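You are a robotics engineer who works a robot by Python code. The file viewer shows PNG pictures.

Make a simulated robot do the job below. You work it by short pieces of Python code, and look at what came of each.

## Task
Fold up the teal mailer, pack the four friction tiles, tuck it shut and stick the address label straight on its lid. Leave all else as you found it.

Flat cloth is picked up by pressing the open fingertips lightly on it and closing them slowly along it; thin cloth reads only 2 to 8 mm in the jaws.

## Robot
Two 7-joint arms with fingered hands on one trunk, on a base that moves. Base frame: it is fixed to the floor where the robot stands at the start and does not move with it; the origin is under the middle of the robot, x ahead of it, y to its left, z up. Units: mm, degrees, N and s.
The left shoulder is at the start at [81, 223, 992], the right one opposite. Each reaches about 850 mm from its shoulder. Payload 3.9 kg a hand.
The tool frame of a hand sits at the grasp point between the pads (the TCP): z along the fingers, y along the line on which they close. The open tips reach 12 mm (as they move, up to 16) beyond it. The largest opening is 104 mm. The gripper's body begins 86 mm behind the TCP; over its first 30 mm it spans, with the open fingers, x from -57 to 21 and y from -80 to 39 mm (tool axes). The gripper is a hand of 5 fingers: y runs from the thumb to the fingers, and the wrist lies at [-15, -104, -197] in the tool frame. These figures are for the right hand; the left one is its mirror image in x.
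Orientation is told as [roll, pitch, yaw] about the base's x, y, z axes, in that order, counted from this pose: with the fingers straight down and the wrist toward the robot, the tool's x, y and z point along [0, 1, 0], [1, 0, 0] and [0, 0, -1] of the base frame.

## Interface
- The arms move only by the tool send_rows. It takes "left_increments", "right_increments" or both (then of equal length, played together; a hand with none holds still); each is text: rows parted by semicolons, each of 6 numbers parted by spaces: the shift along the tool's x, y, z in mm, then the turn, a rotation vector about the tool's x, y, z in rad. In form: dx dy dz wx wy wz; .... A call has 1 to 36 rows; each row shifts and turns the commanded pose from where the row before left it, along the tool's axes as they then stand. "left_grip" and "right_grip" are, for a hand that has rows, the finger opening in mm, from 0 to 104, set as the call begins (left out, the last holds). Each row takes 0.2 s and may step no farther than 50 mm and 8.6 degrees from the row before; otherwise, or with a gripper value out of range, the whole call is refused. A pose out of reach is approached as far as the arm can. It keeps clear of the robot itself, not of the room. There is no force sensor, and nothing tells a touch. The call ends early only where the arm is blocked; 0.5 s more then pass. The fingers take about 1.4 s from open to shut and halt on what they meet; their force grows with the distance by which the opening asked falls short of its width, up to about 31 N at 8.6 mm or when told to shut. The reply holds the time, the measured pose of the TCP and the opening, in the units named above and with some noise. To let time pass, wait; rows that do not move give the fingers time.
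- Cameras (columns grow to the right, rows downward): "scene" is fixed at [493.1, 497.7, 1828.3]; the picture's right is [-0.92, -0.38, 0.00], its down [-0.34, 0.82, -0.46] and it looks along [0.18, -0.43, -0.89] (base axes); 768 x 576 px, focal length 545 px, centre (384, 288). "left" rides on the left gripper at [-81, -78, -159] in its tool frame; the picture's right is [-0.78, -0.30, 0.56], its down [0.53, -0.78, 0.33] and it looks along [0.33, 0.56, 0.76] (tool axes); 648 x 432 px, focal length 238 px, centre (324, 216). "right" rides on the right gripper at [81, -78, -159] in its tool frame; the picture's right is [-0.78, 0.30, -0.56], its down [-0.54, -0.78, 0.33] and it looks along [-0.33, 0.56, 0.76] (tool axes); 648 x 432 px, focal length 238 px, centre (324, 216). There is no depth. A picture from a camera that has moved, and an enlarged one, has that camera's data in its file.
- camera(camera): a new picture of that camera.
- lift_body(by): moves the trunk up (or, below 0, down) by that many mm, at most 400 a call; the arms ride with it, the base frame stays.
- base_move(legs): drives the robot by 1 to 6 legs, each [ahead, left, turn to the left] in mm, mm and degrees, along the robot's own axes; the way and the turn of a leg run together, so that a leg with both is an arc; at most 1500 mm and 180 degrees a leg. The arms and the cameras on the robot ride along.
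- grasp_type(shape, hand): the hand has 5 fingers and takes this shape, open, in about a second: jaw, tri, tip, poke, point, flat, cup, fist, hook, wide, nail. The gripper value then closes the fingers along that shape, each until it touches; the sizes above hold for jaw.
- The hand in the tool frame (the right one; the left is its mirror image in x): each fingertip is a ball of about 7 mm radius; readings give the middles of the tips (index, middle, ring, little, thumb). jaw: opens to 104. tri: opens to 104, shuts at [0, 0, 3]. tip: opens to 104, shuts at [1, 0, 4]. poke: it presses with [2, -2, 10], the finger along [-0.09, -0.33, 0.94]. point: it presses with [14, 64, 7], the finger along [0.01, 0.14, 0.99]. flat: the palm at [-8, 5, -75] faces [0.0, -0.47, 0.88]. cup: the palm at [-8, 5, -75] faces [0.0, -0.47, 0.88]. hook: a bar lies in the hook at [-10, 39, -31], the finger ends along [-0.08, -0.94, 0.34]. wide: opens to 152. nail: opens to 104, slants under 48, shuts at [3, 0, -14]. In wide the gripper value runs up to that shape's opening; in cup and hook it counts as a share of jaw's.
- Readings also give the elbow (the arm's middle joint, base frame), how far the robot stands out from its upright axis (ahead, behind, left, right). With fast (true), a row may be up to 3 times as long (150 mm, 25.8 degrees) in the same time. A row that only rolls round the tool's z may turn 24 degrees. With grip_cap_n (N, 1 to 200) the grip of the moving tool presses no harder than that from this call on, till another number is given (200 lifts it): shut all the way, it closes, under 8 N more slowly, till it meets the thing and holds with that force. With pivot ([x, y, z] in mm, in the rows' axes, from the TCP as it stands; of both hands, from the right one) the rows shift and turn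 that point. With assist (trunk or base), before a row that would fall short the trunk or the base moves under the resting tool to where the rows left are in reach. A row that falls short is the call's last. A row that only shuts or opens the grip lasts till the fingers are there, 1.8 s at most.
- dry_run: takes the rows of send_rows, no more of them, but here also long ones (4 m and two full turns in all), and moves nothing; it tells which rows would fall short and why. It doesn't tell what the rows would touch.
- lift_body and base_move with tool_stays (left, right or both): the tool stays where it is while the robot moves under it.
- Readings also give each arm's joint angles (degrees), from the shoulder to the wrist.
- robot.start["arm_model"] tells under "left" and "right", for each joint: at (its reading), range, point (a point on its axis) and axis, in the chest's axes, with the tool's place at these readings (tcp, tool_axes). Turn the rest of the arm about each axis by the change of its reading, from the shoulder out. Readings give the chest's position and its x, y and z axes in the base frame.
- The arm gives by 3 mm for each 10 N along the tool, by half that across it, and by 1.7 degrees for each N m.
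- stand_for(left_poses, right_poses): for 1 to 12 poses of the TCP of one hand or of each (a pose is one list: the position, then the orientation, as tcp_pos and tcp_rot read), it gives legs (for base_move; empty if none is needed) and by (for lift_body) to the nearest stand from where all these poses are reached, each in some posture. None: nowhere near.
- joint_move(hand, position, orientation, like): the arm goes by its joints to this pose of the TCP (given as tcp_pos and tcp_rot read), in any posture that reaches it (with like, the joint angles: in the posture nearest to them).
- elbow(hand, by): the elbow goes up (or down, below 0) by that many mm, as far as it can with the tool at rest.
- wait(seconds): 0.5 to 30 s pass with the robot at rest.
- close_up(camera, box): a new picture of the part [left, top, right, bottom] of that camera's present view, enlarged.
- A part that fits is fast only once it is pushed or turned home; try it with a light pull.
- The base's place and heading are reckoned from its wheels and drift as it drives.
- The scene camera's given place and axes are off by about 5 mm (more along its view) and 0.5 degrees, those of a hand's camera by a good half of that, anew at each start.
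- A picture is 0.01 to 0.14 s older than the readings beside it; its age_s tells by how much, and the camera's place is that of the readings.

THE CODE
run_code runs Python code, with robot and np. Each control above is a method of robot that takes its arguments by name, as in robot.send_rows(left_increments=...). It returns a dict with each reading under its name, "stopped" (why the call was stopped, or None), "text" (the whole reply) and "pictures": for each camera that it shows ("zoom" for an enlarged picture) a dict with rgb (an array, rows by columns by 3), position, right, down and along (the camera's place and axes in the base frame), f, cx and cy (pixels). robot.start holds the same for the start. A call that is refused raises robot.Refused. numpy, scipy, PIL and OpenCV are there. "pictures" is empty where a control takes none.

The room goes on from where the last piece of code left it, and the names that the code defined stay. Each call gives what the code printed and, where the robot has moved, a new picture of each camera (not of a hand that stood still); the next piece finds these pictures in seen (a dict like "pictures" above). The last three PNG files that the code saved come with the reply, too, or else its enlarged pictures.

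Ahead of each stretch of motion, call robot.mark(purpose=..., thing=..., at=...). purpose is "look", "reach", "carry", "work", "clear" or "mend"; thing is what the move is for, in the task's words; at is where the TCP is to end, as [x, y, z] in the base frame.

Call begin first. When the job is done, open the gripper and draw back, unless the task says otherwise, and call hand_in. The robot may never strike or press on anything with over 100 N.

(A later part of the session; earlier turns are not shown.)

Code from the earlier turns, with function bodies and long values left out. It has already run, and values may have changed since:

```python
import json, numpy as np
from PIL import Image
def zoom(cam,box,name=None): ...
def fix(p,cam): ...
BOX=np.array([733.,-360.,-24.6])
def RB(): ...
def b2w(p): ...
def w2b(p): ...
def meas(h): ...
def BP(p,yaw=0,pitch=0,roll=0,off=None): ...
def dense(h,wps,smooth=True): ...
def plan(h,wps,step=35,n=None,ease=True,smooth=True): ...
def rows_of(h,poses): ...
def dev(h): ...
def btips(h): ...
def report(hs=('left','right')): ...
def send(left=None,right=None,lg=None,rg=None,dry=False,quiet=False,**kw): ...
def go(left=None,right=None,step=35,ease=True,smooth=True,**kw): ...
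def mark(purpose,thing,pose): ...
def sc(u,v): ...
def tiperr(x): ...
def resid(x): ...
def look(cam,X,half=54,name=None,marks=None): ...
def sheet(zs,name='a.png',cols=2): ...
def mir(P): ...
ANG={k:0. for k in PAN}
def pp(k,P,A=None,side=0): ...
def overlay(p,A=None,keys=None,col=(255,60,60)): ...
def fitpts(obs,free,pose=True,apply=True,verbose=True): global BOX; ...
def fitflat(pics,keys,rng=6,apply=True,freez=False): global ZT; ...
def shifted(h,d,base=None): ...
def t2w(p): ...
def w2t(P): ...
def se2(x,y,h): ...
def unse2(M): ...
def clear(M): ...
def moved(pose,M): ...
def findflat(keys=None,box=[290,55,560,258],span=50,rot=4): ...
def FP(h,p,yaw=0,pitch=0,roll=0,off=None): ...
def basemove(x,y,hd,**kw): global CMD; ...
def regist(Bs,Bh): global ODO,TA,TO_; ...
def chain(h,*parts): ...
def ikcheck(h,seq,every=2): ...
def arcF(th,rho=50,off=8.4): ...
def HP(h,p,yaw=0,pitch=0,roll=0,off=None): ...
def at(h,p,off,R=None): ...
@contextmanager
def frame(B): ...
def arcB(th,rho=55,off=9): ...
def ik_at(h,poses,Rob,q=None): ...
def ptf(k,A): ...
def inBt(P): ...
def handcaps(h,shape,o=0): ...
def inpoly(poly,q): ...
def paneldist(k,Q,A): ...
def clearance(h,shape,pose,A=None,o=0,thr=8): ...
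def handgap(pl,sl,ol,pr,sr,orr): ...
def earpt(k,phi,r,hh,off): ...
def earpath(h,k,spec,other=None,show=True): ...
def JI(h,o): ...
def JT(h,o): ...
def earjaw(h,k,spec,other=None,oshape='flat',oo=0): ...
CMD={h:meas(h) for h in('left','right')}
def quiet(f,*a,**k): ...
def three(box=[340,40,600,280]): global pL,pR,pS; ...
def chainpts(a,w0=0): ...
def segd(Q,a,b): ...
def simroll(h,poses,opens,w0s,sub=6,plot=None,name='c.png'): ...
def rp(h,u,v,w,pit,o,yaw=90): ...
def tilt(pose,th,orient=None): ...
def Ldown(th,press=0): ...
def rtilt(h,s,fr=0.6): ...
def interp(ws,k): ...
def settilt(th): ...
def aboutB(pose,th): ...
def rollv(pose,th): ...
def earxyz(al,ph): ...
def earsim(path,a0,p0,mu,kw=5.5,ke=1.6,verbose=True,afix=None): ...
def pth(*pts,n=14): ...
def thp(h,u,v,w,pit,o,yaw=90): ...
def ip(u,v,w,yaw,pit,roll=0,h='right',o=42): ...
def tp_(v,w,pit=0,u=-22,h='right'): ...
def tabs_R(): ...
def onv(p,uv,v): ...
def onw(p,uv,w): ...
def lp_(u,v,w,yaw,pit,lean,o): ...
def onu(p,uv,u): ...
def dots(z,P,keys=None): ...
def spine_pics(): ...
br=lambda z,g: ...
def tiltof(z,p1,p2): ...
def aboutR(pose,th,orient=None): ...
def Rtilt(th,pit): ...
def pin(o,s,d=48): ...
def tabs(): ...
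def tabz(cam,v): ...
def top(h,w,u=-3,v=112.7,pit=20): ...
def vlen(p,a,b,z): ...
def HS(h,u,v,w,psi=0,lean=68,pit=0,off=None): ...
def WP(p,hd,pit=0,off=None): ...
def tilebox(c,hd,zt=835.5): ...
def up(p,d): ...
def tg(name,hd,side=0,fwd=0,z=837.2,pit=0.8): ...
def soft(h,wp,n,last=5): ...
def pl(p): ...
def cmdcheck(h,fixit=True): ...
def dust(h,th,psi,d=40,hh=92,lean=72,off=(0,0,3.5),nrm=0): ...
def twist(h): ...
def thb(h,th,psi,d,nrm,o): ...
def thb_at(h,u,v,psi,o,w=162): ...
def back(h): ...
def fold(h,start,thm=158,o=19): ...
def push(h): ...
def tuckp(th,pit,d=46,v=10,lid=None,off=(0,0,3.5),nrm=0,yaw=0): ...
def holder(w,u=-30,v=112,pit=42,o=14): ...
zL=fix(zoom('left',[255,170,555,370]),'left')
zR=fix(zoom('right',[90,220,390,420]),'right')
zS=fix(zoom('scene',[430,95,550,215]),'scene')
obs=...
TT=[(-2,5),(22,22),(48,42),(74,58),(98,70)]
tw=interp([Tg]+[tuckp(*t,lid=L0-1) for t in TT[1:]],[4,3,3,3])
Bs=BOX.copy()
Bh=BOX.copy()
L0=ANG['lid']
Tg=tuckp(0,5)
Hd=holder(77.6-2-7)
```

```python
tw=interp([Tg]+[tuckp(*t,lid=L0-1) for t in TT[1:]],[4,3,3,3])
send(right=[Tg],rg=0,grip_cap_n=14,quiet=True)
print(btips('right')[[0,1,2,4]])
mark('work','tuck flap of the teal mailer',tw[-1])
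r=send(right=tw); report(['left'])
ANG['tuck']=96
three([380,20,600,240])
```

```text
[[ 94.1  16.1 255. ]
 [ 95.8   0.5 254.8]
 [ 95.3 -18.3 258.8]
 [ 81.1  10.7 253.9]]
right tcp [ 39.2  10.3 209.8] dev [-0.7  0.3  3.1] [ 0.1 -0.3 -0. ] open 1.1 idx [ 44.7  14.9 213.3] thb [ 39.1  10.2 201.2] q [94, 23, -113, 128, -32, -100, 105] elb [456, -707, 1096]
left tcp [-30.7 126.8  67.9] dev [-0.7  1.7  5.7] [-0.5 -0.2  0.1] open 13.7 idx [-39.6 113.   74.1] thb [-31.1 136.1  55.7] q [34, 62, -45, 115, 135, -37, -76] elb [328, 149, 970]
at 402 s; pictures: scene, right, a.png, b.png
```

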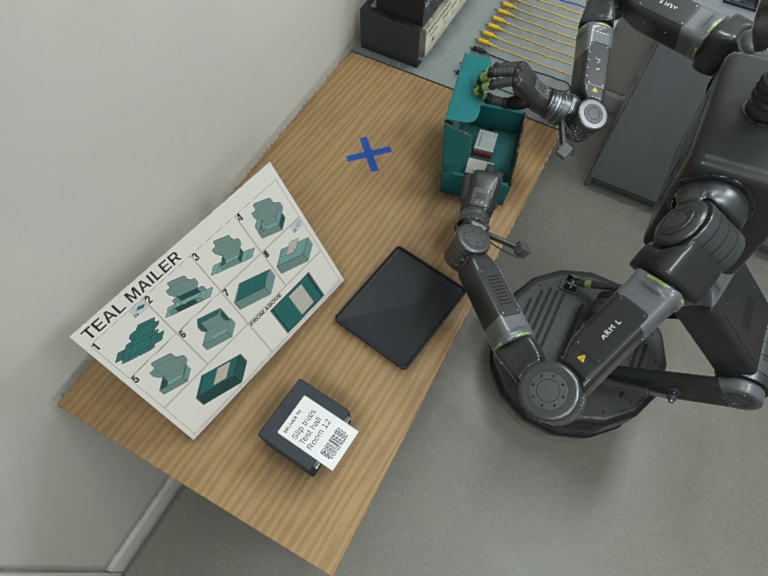

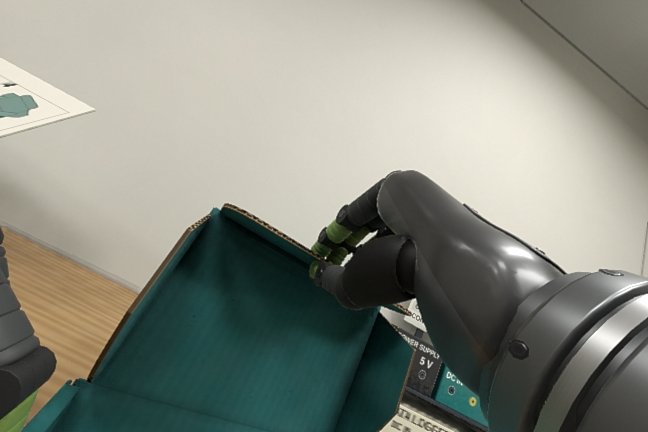

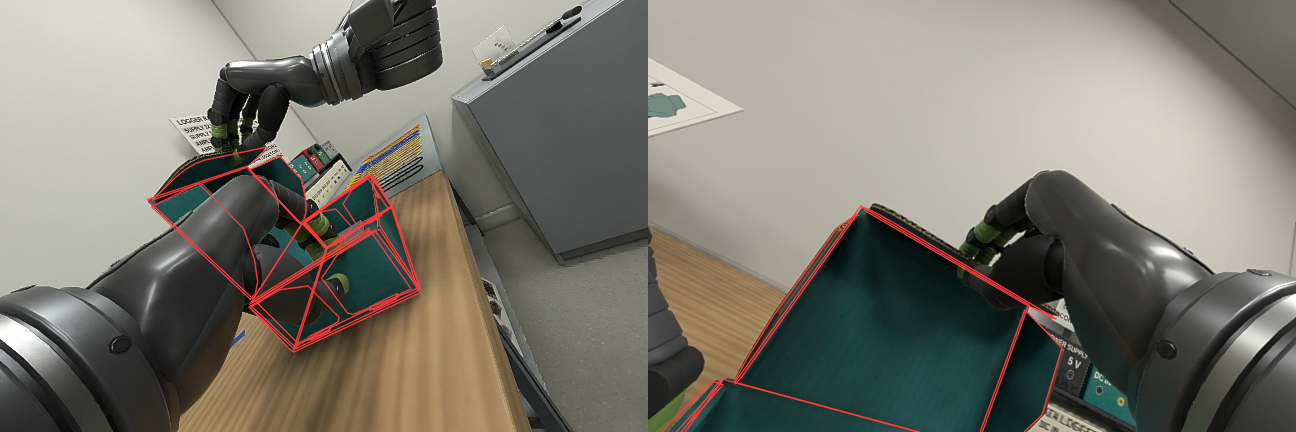

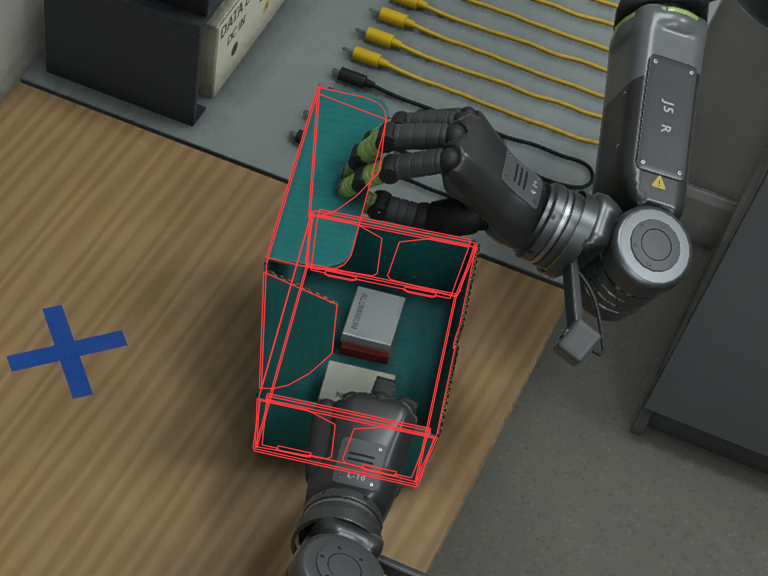

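```python
O=56
def lidA(E,th):
    A=dict(ANG); A['lid']=180-ANG['B']-E; A['tuck']=th; return A
def tk(E,th,pit,d=44,v=22,nrm=8.6,o=O):
    A=lidA(E,th); R,t=ptf('tuck',A); return HP('right',pp('tuck',(278.3+d,v),A)-nrm*R[:,2],0,pit,0,off=JT('right',o))
def tat(u,w,pit,v=16,o=O): return HP('right',[u,v,w],0,pit,0,off=JT('right',o))
E0=180-ANG['B']
rel=[tat(20,200,58,10),tat(18,240,38,12),tat(36,277,12,17),tk(E0,44,-13,nrm=24)]
sR=plan('right',rel,n=14)
A=lidA(E0,44)
for p in sR: print(w2b(p[0]).round(),w2b(p[0]+p[1]@JT('right',O)).round(),clearance('right','jaw',p,A,O,8))
CL=[(E0,44,-14),(75,48,-11),(55,55,-4),(42,75,8),(32,96,18),(24,100,25),(21.5,99,27)]
for c in CL:
    A=lidA(*c[:2]); print(c,w2b(tk(*c)[0]).round(),'tip',pp('tuck',(339.3,0),A,-1).round(1),clearance('right','jaw',tk(*c),A,O,6),handgap(meas('left'),'jaw',14,tk(*c),'jaw',O),clearance('left','jaw',meas('left'),A,14,3))
full=sR+interp([sR[-1]]+[tk(*c) for c in CL],[2,3,3,3,3,2,1])
r=send(right=full,dry=True); ikcheck('right',full,3)
```

```text
[ 38.  10. 217.] [ 25.  10. 183.] ['tuck:idx -8']
[ 37.  10. 228.] [ 21.  10. 195.] ['tuck:ring -2']
[ 37.  10. 238.] [ 19.  10. 207.] ['tuck:ring 7']
[ 39.  11. 249.] [ 17.  11. 220.] []
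[ 42.  11. 259.] [ 17.  11. 232.] []
[ 46.  12. 267.] [ 18.  12. 244.] []
[ 52.  14. 276.] [ 22.  14. 256.] []
[ 59.  15. 283.] [ 27.  15. 267.] []
[ 67.  16. 287.] [ 33.  16. 275.] []
[ 76.  18. 286.] [ 41.  18. 278.] []
[ 85.  19. 281.] [ 49.  19. 277.] []
[ 94.  20. 273.] [ 58.  20. 272.] []
[103.  21. 263.] [ 67.  21. 265.] []
[112.  22. 252.] [ 76.  22. 257.] []
(np.float64(94.13848149337785), 44, -14) [100.  22. 241.] tip [ 48.2   0.  255.6] ['tuck:thb -1'] (160, 'lit', 'thb') ['eFL:idx 1', 'oL:idx -2', 'sL:idx -3', 'iL:idx 1']
(75, 48, -11) [ 41.  22. 227.] tip [-13.6   0.  232.4] ['tuck:thb -1'] (139, 'lit', 'idx') ['eFL:idx 1', 'oL:idx -2', 'sL:idx -3', 'iL:idx 1']
(55, 55, -4) [-12.  22. 192.] tip [-64.7   0.  184.4] ['tuck:thb -1'] (109, 'lit', 'idx') ['eFL:idx 1', 'oL:idx -2', 'sL:idx -3', 'iL:idx 1']
(42, 75, 8) [-34.  22. 153.] tip [-79.3   0.  130.1] ['lid:idx 5', 'tuck:thb -1'] (91, 'ring', 'idx') ['eFL:idx 1', 'oL:idx -2', 'sL:idx -3', 'iL:idx 1', 'dL:mid 1']
(32, 96, 18) [-36.  22. 121.] tip [-69.9   0.   88.5] ['lid:mid 0', 'tuck:thb -1'] (83, 'mid', 'idx') ['eFL:idx 1', 'oL:idx -2', 'sL:idx -3', 'iL:idx 1', 'dL:idx 1']
(24, 100, 25) [-39.  22. 103.] tip [-67.2   0.   66.7] ['lid:idx -1', 'tuck:thb -1'] (79, 'mid', 'idx') ['eFL:idx 1', 'oL:idx -2', 'sL:idx -3', 'iL:idx 1', 'dL:idx 1']
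(21.5, 99, 27) [-41.  22.  98.] tip [-68.    0.   60.7] ['F:thb 3', 'lid:mid -1', 'tuck:thb -1'] (78, 'mid', 'idx') ['eFL:idx 1', 'oL:idx -2', 'sL:idx -3', 'iL:idx 1', 'dL:idx 1']
every row is in reach
right fingertips at the last pose, as now bent (base frame): [[560.0, -372.0, 917.0], [562.0, -387.0, 919.0], [562.0, -404.0, 921.0], [558.0, -420.0, 932.0], [548.0, -378.0, 913.0]]
0 [72, 27, -87, 130, -33, -87, 84] 0 0 [419, -722, 998]
3 [77, 24, -71, 131, -2, -93, 71] 0 0 [438, -705, 1022]
6 [97, 22, -71, 118, 36, -93, 73] 0 0 [454, -701, 1131]
9 [112, 18, -79, 96, 66, -86, 66] 0 0 [450, -677, 1209]
12 [114, 10, -85, 73, 83, -85, 52] 0 0 [460, -631, 1221]
15 [113, 8, -88, 69, 88, -86, 49] 0 0 [463, -620, 1217]
18 [116, 16, -90, 91, 87, -84, 63] 0 0 [448, -665, 1226]
21 [115, 22, -92, 112, 77, -81, 80] 0 0 [436, -697, 1221]
24 [111, 24, -97, 127, 57, -83, 96] 0 0 [440, -706, 1197]
27 [103, 23, -100, 133, 36, -90, 102] 0 0 [451, -704, 1150]
30 [90, 23, -101, 137, 14, -99, 101] 0 0 [451, -704, 1081]
at 402 s; pictures: scene
```

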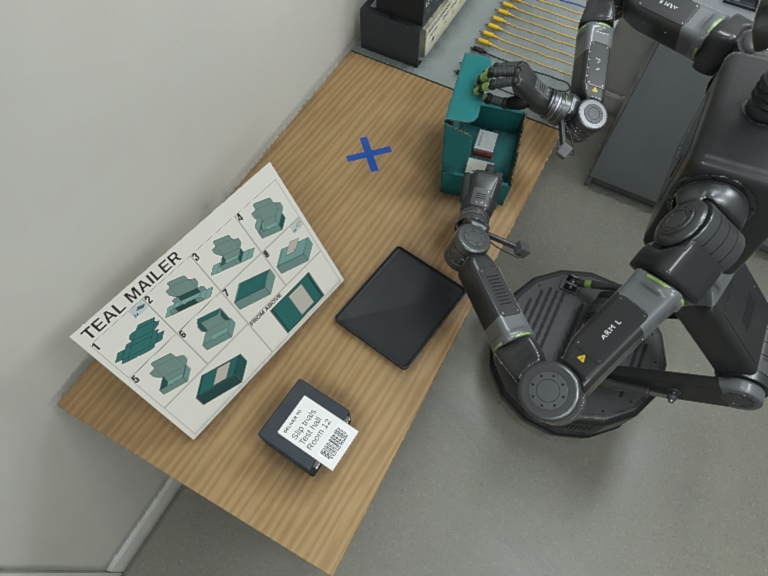

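```python
mark('reach','tuck flap of the teal mailer',sR[-1])
r=send(right=sR,left=interp([CMD['left'],shifted('left',[0,0,-3])],[4]),rg=O,grip_cap_n=200)
ANG['tuck']=44
three([380,20,600,240])
zL=fix(zoom('left',[90,90,330,250]),'left'); zR=fix(zoom('right',[130,180,430,380]),'right'); sheet([zL,zR,overlay(zL,keys=['lid','tuck']),overlay(zR,keys=['lid','tuck'])],name='c.png')
```

```text
left tcp [-30.4 127.9  67.4] dev [-0.4  2.9  8.2] [-0.9 -0.1  0.2] open 13.0 idx [-40.  115.5  73.4] thb [-30.8 137.2  55.1] q [34, 61, -44, 114, 136, -37, -77] elb [331, 152, 978]
right tcp [112.1  22.2 251.8] dev [-0.1  0.2 -0. ] [0.1 0.4 0.1] open 55.1 idx [145.2  28.7 240. ] thb [ 77.3  22.1 257.7] q [109, 6, -79, 66, 81, -91, 47] elb [472, -613, 1201]
at 405 s; pictures: scene, right, a.png, b.png, c.png
```

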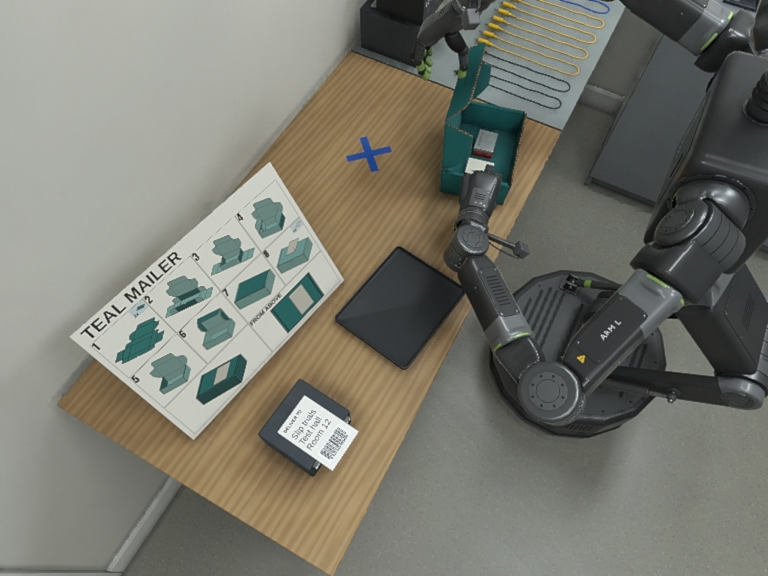

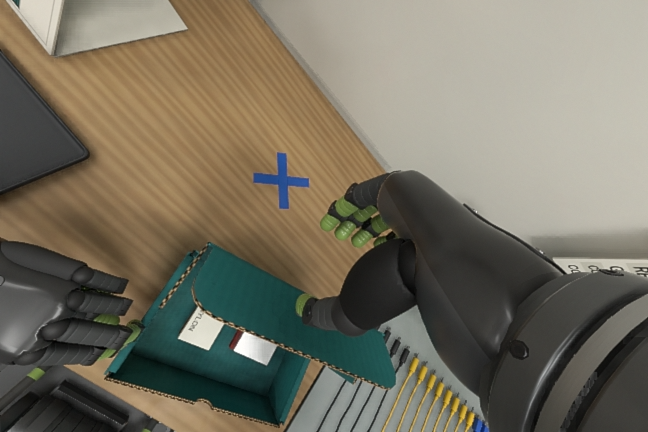

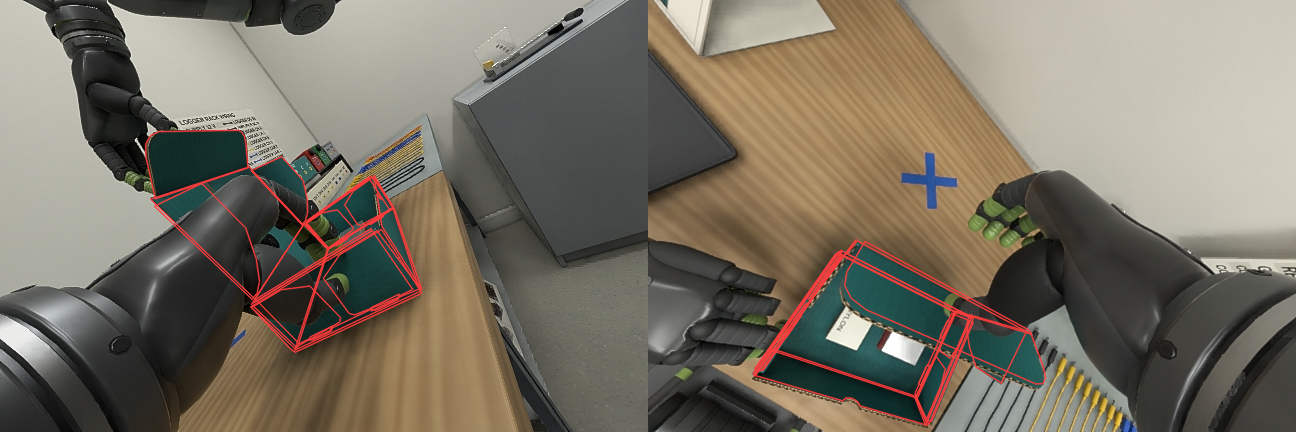

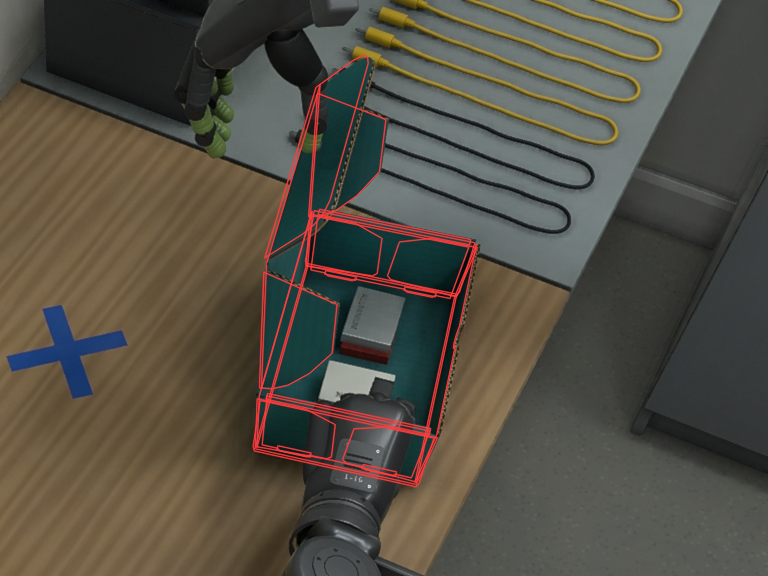

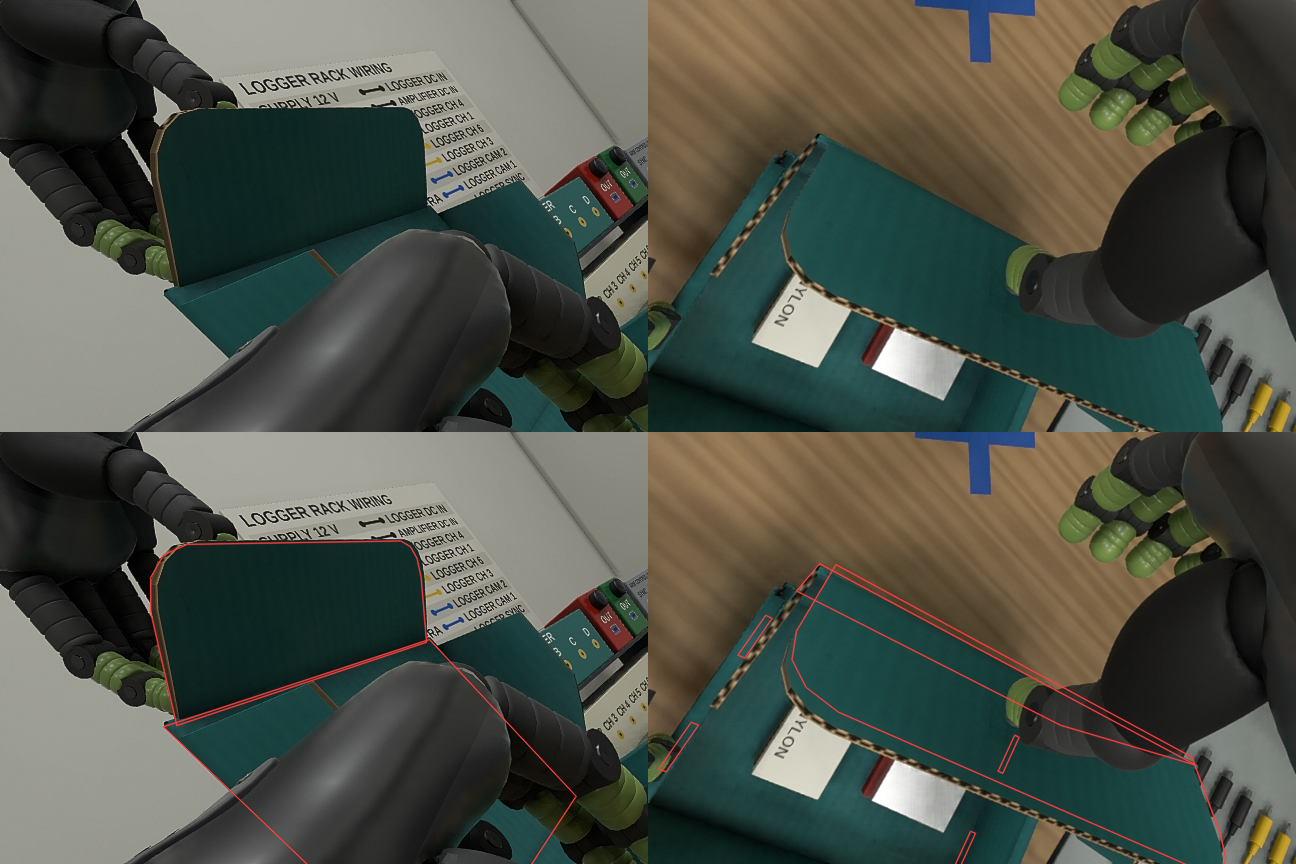

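```python
zL=fix(zoom('left',[295,215,385,275]),'left'); zR=fix(zoom('right',[80,300,170,360]),'right'); sheet([zL,zR,overlay(zL,keys=['sL','oL']),overlay(zR,keys=['sL','oL'])]); print(btips('left')[[0,1,4]])
```

```text
[[-40.  115.5  73.4]
 [-21.3 115.   73.9]
 [-30.8 137.2  55.1]]
at 405 s; pictures: a.png
```

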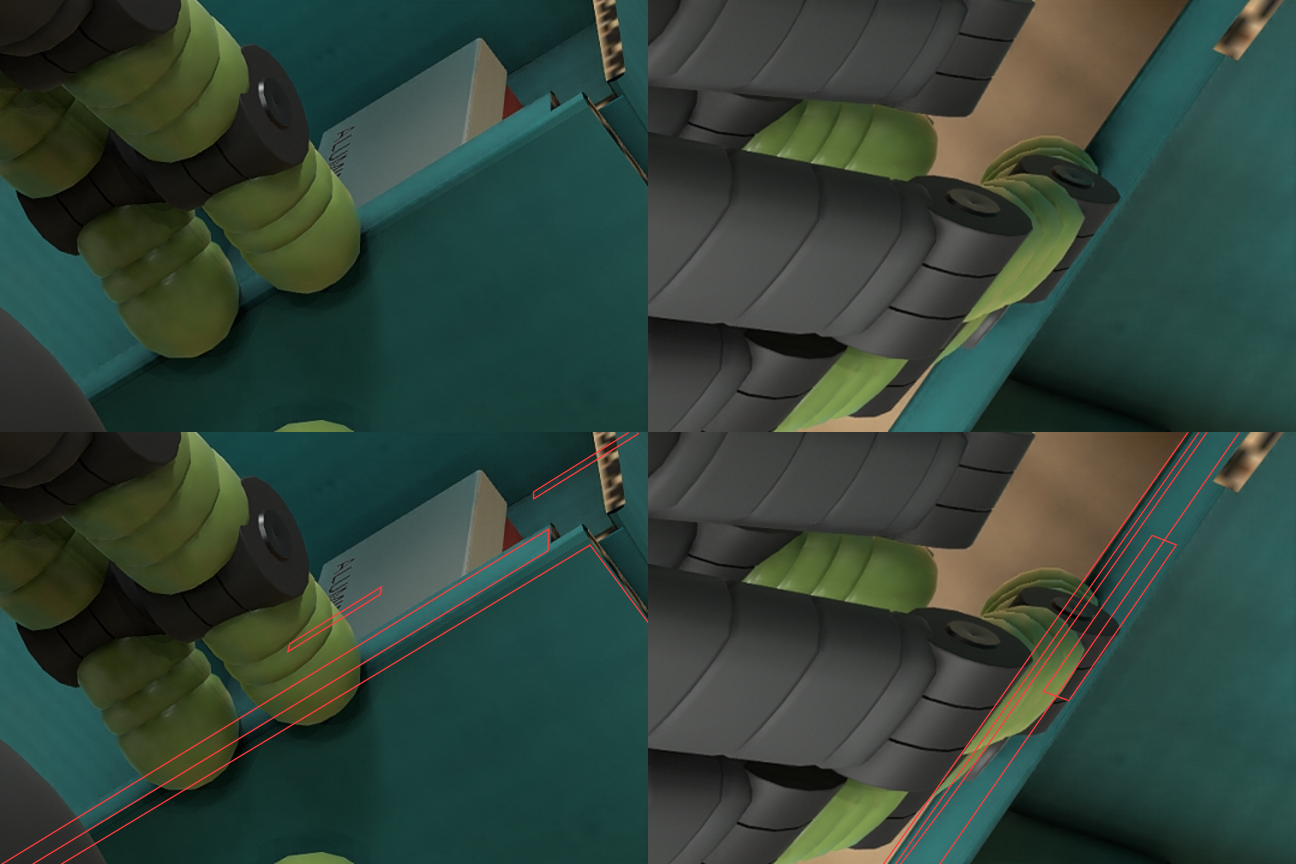

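```python
CL=[(E0,46,-14),(75,50,-11),(55,57,-4),(42,77,8),(32,96,18),(24,100,25),(21.5,99,27)]
mark('work','lid of the teal mailer',tk(*CL[-1]))
s=interp([CMD['right']]+[tk(*c) for c in CL],[2,3,3,3,3,2,1])
r=send(right=s[:13]); report(['left'])
ANG.update(lidA(35.3,90))
three([380,20,600,240])
```

```text
right tcp [-38.2  22.7 131.5] dev [-3.4  0.7  0.8] [0.1 0.4 0.1] open 58.0 idx [ -3.5  29.2 136.4] thb [-74.6  21.5 119.1] q [101, 24, -94, 132, 42, -91, 97] elb [452, -711, 1141]
left tcp [-30.5 127.6  67.3] dev [-0.5  2.5  8.1] [-0.7 -0.2  0.2] open 13.5 idx [-39.3 115.2  74.1] thb [-30.9 136.8  55.1] q [34, 62, -44, 115, 136, -37, -76] elb [333, 151, 974]
at 409 s; pictures: scene, right, a.png, b.png
```

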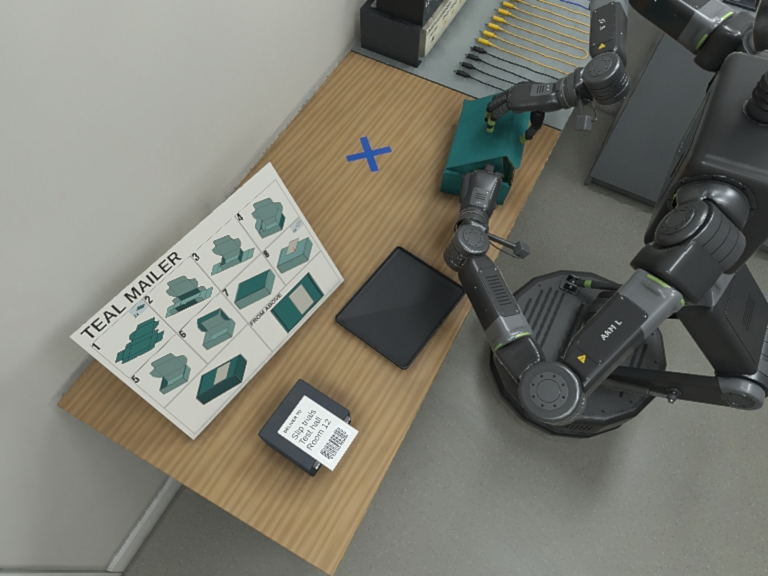

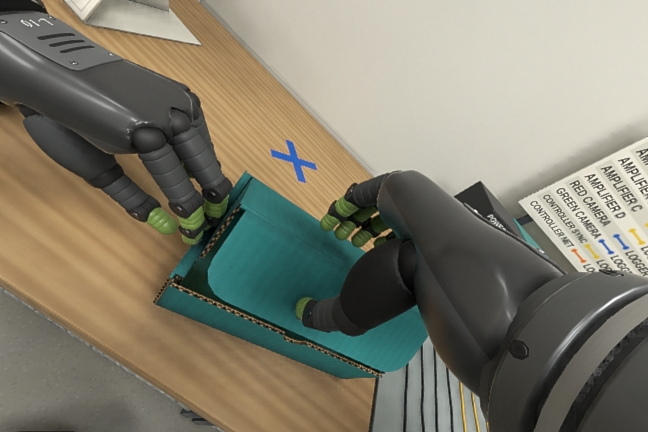

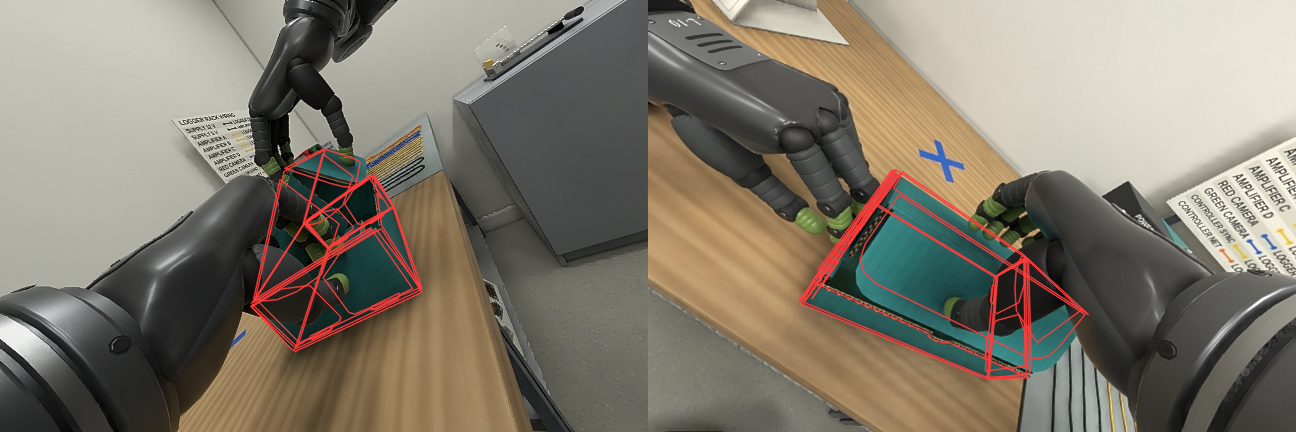

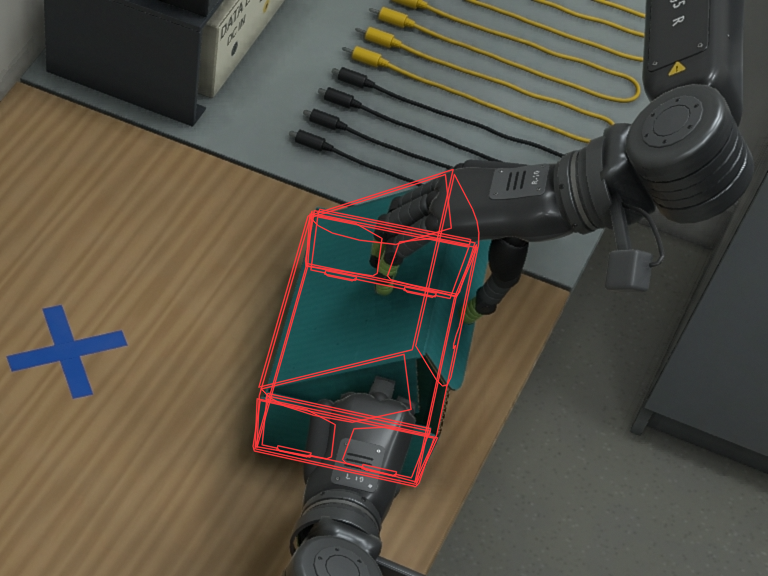

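```python
zL=fix(zoom('left',[265,135,415,235]),'left'); zR=fix(zoom('right',[140,180,440,380]),'right'); zS=fix(zoom('scene',[440,80,560,200]),'scene')
Image.fromarray(np.hstack([zL['rgb'],zR['rgb']])).save('a.png'); Image.fromarray(zS['rgb']).save('b.png'); Image.fromarray(np.hstack([overlay(z,keys=['lid','tuck','F']) for z in(zL,zR)])).save('c.png')
```

```text
at 409 s; pictures: a.png, b.png, c.png
```

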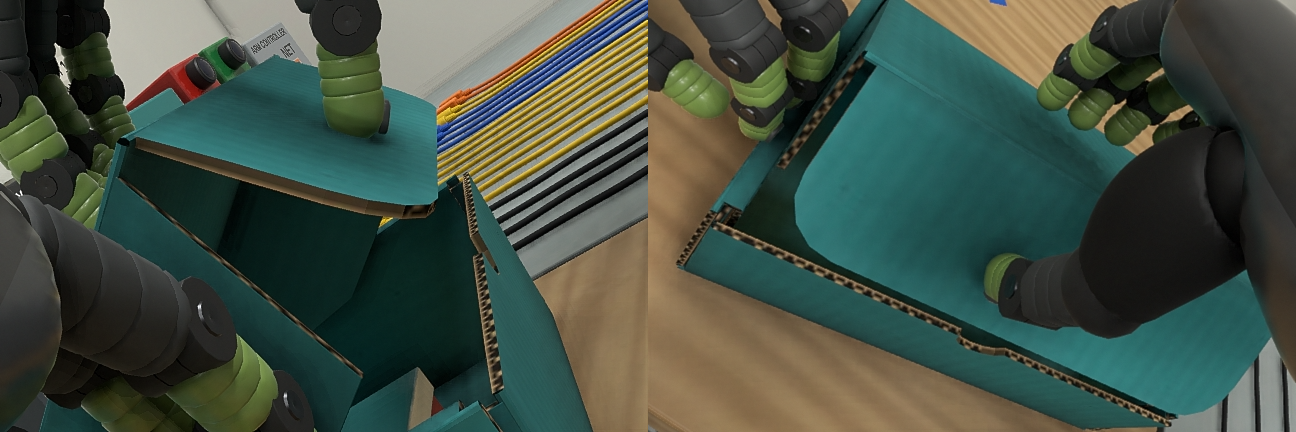

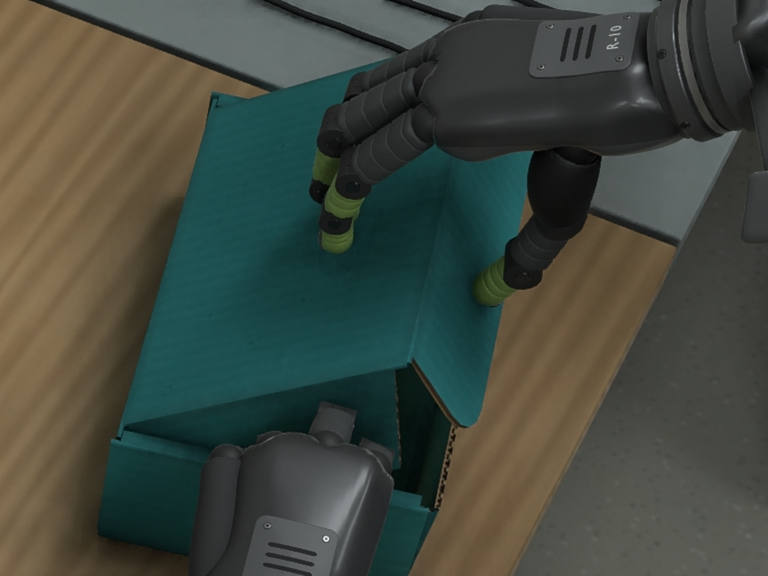

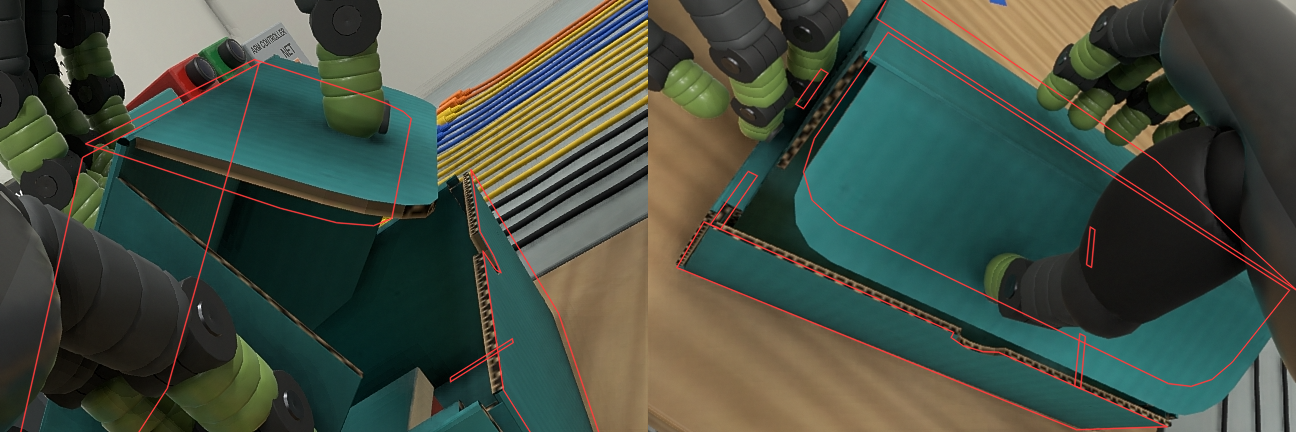

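```python
obs=[(zL,(124,143),'lid',(278.3,102),0),(zL,(431,211),'tuck',(339.3,76),0),(zL,(360,375),'dL',(251.5,159.7),0),(zL,(120,180),'dL',(271,102),0),(zL,(497,390),'F',(-138.3,110),0),(zL,(467,176),'F',(-138.3,-110),0),
(zS,(411,361),'lid',(278.3,102),0),(zS,(118,437),'B',(139,110),0),(zS,(216,95),'B',(139,-110),0),(zS,(98,534),'oL',(71.3,113),-1),(zR,(134,166),'dL',(251.5,159.7),0),(zR,(67,226),'F',(-138.3,110),0),(zR,(524,420),'F',(-138.3,-110),0),(zR,(190,260),'tuck',(339.3,76),-1)]
fitpts(obs[:-1],['B','lid','tuck','F','dL'],apply=True)
print('E',180-ANG['B']-ANG['lid'],'tip',pp('tuck',(339.3,0),ANG,-1).round(1),'wall',pp('F',(-138.3,50),ANG,1).round(1))
R,t=ptf('tuck',ANG); print('thumb on tuck',((btips('right')[4]-t)@R).round(1)); R,t=ptf('lid',ANG); print('fingers on lid',((btips('right')[:3]-t)@R).round(1))
Image.fromarray(np.hstack([overlay(z,keys=['lid','tuck','F']) for z in(zL,zR)])).save('c.png')
```

```text
{'B': np.float64(91.9), 'lid': np.float64(54.8), 'tuck': np.float64(88.2), 'F': np.float64(85.3), 'dL': np.float64(89.2)} box [ 598.2 -398.     6.5] shift [ 1.7 -2.6  0.3] res [0.5, -0.4, 0.7, 0.3, 0.7, -0.7, -0.6, -0.6, -0.3, -0.4, -0.7, -1.5, -0.9, -0.2, 0.3, -0.7, -1.7, 1.0, -0.2, 0.1, -0.4, 0.0, 0.4, -1.4, -0.2, 1.2]
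E 33.345761290157775 tip [-83.5   0.   96.6] wall [-75.4  50.   68.3]
thumb on tuck [316.5  24.6  -6.8]
fingers on lid [[237.7  32.  -14.3]
 [236.9  14.6 -14. ]
 [239.   -1.6 -18.1]]
at 409 s; pictures: c.png
```

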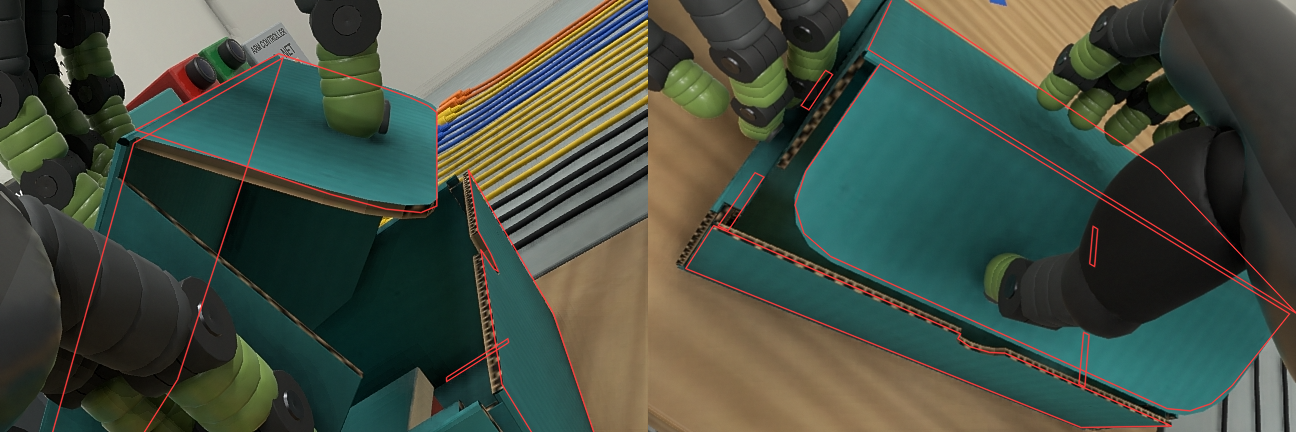

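```python
def tkc(E,th,pit,d=38): return shifted('right',[3.8,-0.5,-0.6],tk(E,th,pit,d=d,v=24.6,nrm=8.2,o=59))
for c in[(33.3,88.2,14.7),(29,99,20),(26,103,23),(23,103,25),(19.5,100,28)]:
    A=lidA(*c[:2]); print(c,w2b(tkc(*c)[0]).round(1),'tip',pp('tuck',(339.3,0),A,-1).round(1),clearance('right','jaw',tk(*c,d=38,nrm=8.2,o=58),A,58,6))
print(w2b(CMD['right'][0]))
r=send(right=interp([CMD['right'],tkc(29,99,20),tkc(26,103,23)],[2,2])); report(['left'])
ANG.update(lidA(26,103))
zL=fix(zoom('left',[265,145,415,245]),'left'); zR=fix(zoom('right',[140,180,440,380]),'right')
sheet([zL,zR]+[overlay(z,keys=['lid','tuck','F']) for z in(zL,zR)])
```

```text
(33.3, 88.2, 14.7) [-36.6  24.1 131. ] tip [-83.5   0.   96.4] ['tuck:thb -1']
(29, 99, 20) [-35.4  24.1 118.7] tip [-74.9   0.   79.8] ['tuck:thb -1']
(26, 103, 23) [-35.5  24.1 111.8] tip [-71.2   0.   71. ] ['tuck:thb -1']
(23, 103, 25) [-37.3  24.1 105.5] tip [-71.1   0.   63.7] ['lid:idx 6', 'tuck:thb -1']
(19.5, 100, 28) [-41.1  24.1  99.1] tip [-73.6   0.   55.6] ['F:thb 3', 'lid:idx 5', 'tuck:thb -1']
[-36.11269432  24.94516495 130.68615653]
right tcp [-39.7  24.3 112.1] dev [-4.3  0.2  0.3] [0.2 0.5 0.2] open 55.2 idx [ -6.1  30.8 122. ] thb [-71.1  24.6  96.1] q [97, 24, -100, 136, 26, -94, 102] elb [456, -706, 1118]
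left tcp [-31.5 130.6  67.2] dev [-0.7  2.6  8. ] [-0.8 -0.1  0.2] open 13.8 idx [-40.3 118.3  74.1] thb [-31.9 139.8  55. ] q [34, 62, -44, 114, 136, -37, -76] elb [333, 151, 974]
at 410 s; pictures: scene, right, a.png
```

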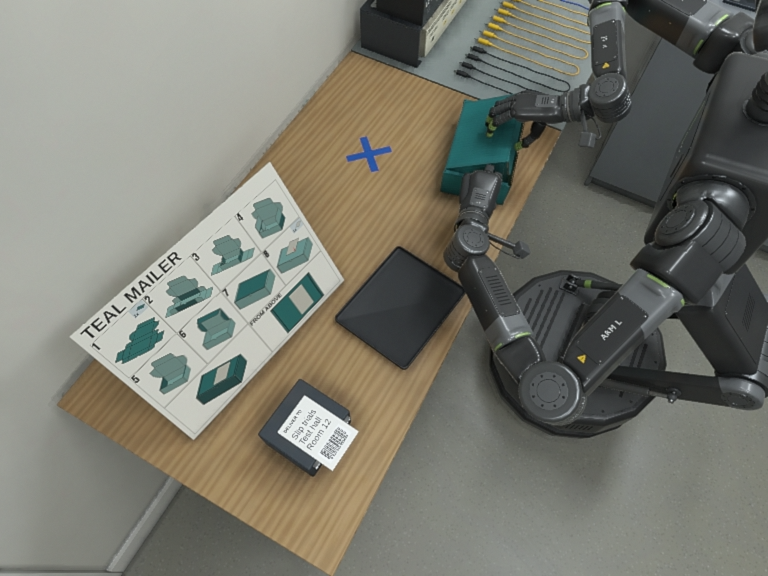

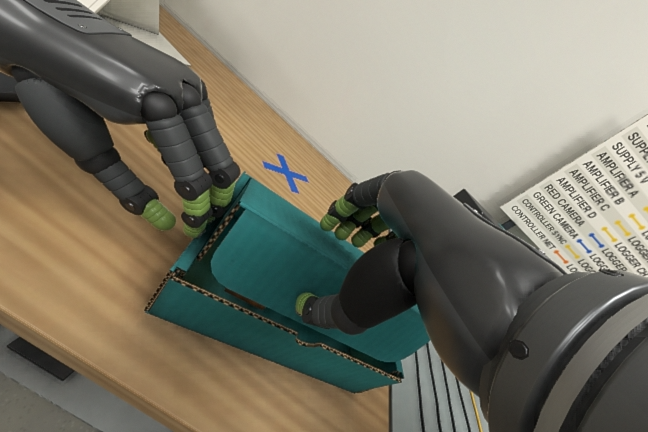

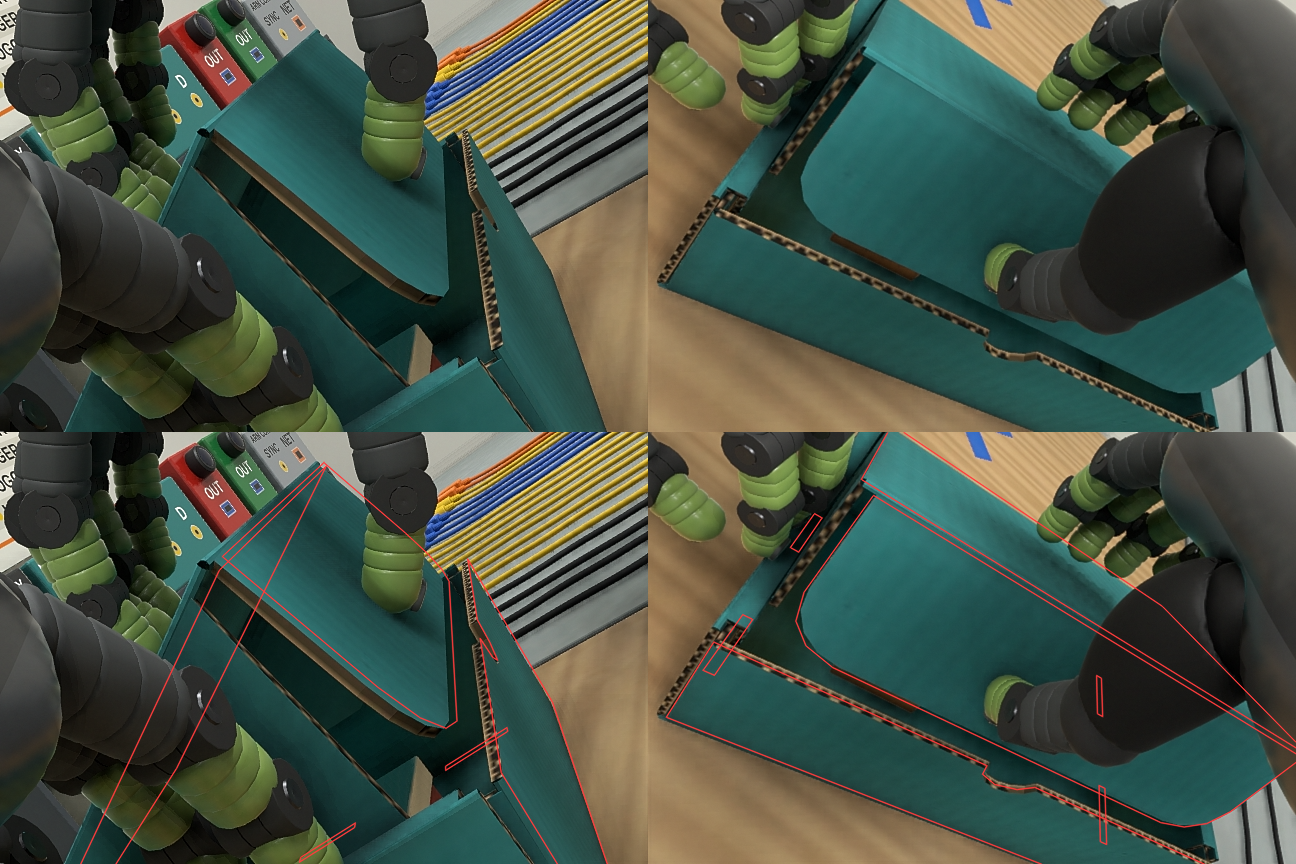

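```python
Pin=tkc(19.5,100,28); Pf=HP('right',[-19,31,72.5],0,-3,0,off=JI('right',56))
s=interp([CMD['right'],tkc(23,102.5,25),Pin],[2,2])+interp([Pin,Pf],[7])
for p in s: print(w2b(p[0]+p[1]@JT('right',56)).round(1),w2b(p[0]+p[1]@JI('right',56)).round(1))
r=send(right=s,dry=True); assert r['text'].startswith('every')
mark('work','lid of the teal mailer',Pf)
r=send(right=s); report(['left'])
ANG.update(lidA(0,90))
three([400,60,560,220])
zL=fix(zoom('left',[265,160,445,280]),'left'); zR=fix(zoom('right',[130,180,430,380]),'right')
sheet([zL,zR]+[overlay(z,keys=['lid','F']) for z in(zL,zR)],name='c.png')
```

```text
[-68.   24.1  91.3] [ -2.8  30.1 119.3]
[-68.9  24.1  87.7] [ -4.2  30.1 116.8]
[-70.   24.1  83.6] [ -6.   30.1 114.4]
[-71.4  24.1  79.5] [ -8.3  30.1 112. ]
[-74.7  24.2  79. ] [ -9.2  30.2 106.5]
[-77.7  24.4  78.5] [-10.3  30.4 100.9]
[-80.5  24.5  78.1] [-11.6  30.5  95.2]
[-83.2  24.6  77.8] [-13.2  30.6  89.5]
[-85.6  24.7  77.6] [-14.9  30.7  83.9]
[-87.8  24.9  77.4] [-16.8  30.9  78.2]
[-89.9  25.   77.2] [-19.   31.   72.5]
every row is in reach
right fingertips at the last pose, as now bent (base frame): [[577.0, -369.0, 893.0], [578.0, -386.0, 893.0], [581.0, -402.0, 897.0], [585.0, -418.0, 909.0], [508.0, -383.0, 898.0]]
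right tcp [-53.   24.2  80.2] dev [ 0.7 -0.8  1.9] [-0.1 -0.2  0. ] open 55.3 idx [-18.4  30.8  74.7] thb [-88.2  24.6  79.1] q [96, 24, -94, 124, 54, -86, 90] elb [452, -710, 1120]
left tcp [-33.1 130.8  69. ] dev [-2.3  2.8  9.8] [-0.8 -0.4 -0. ] open 14.3 idx [-42.  118.5  75.8] thb [-33.4 140.   56.8] q [34, 61, -44, 114, 136, -37, -77] elb [328, 147, 976]
at 413 s; pictures: scene, right, a.png, b.png, c.png
```

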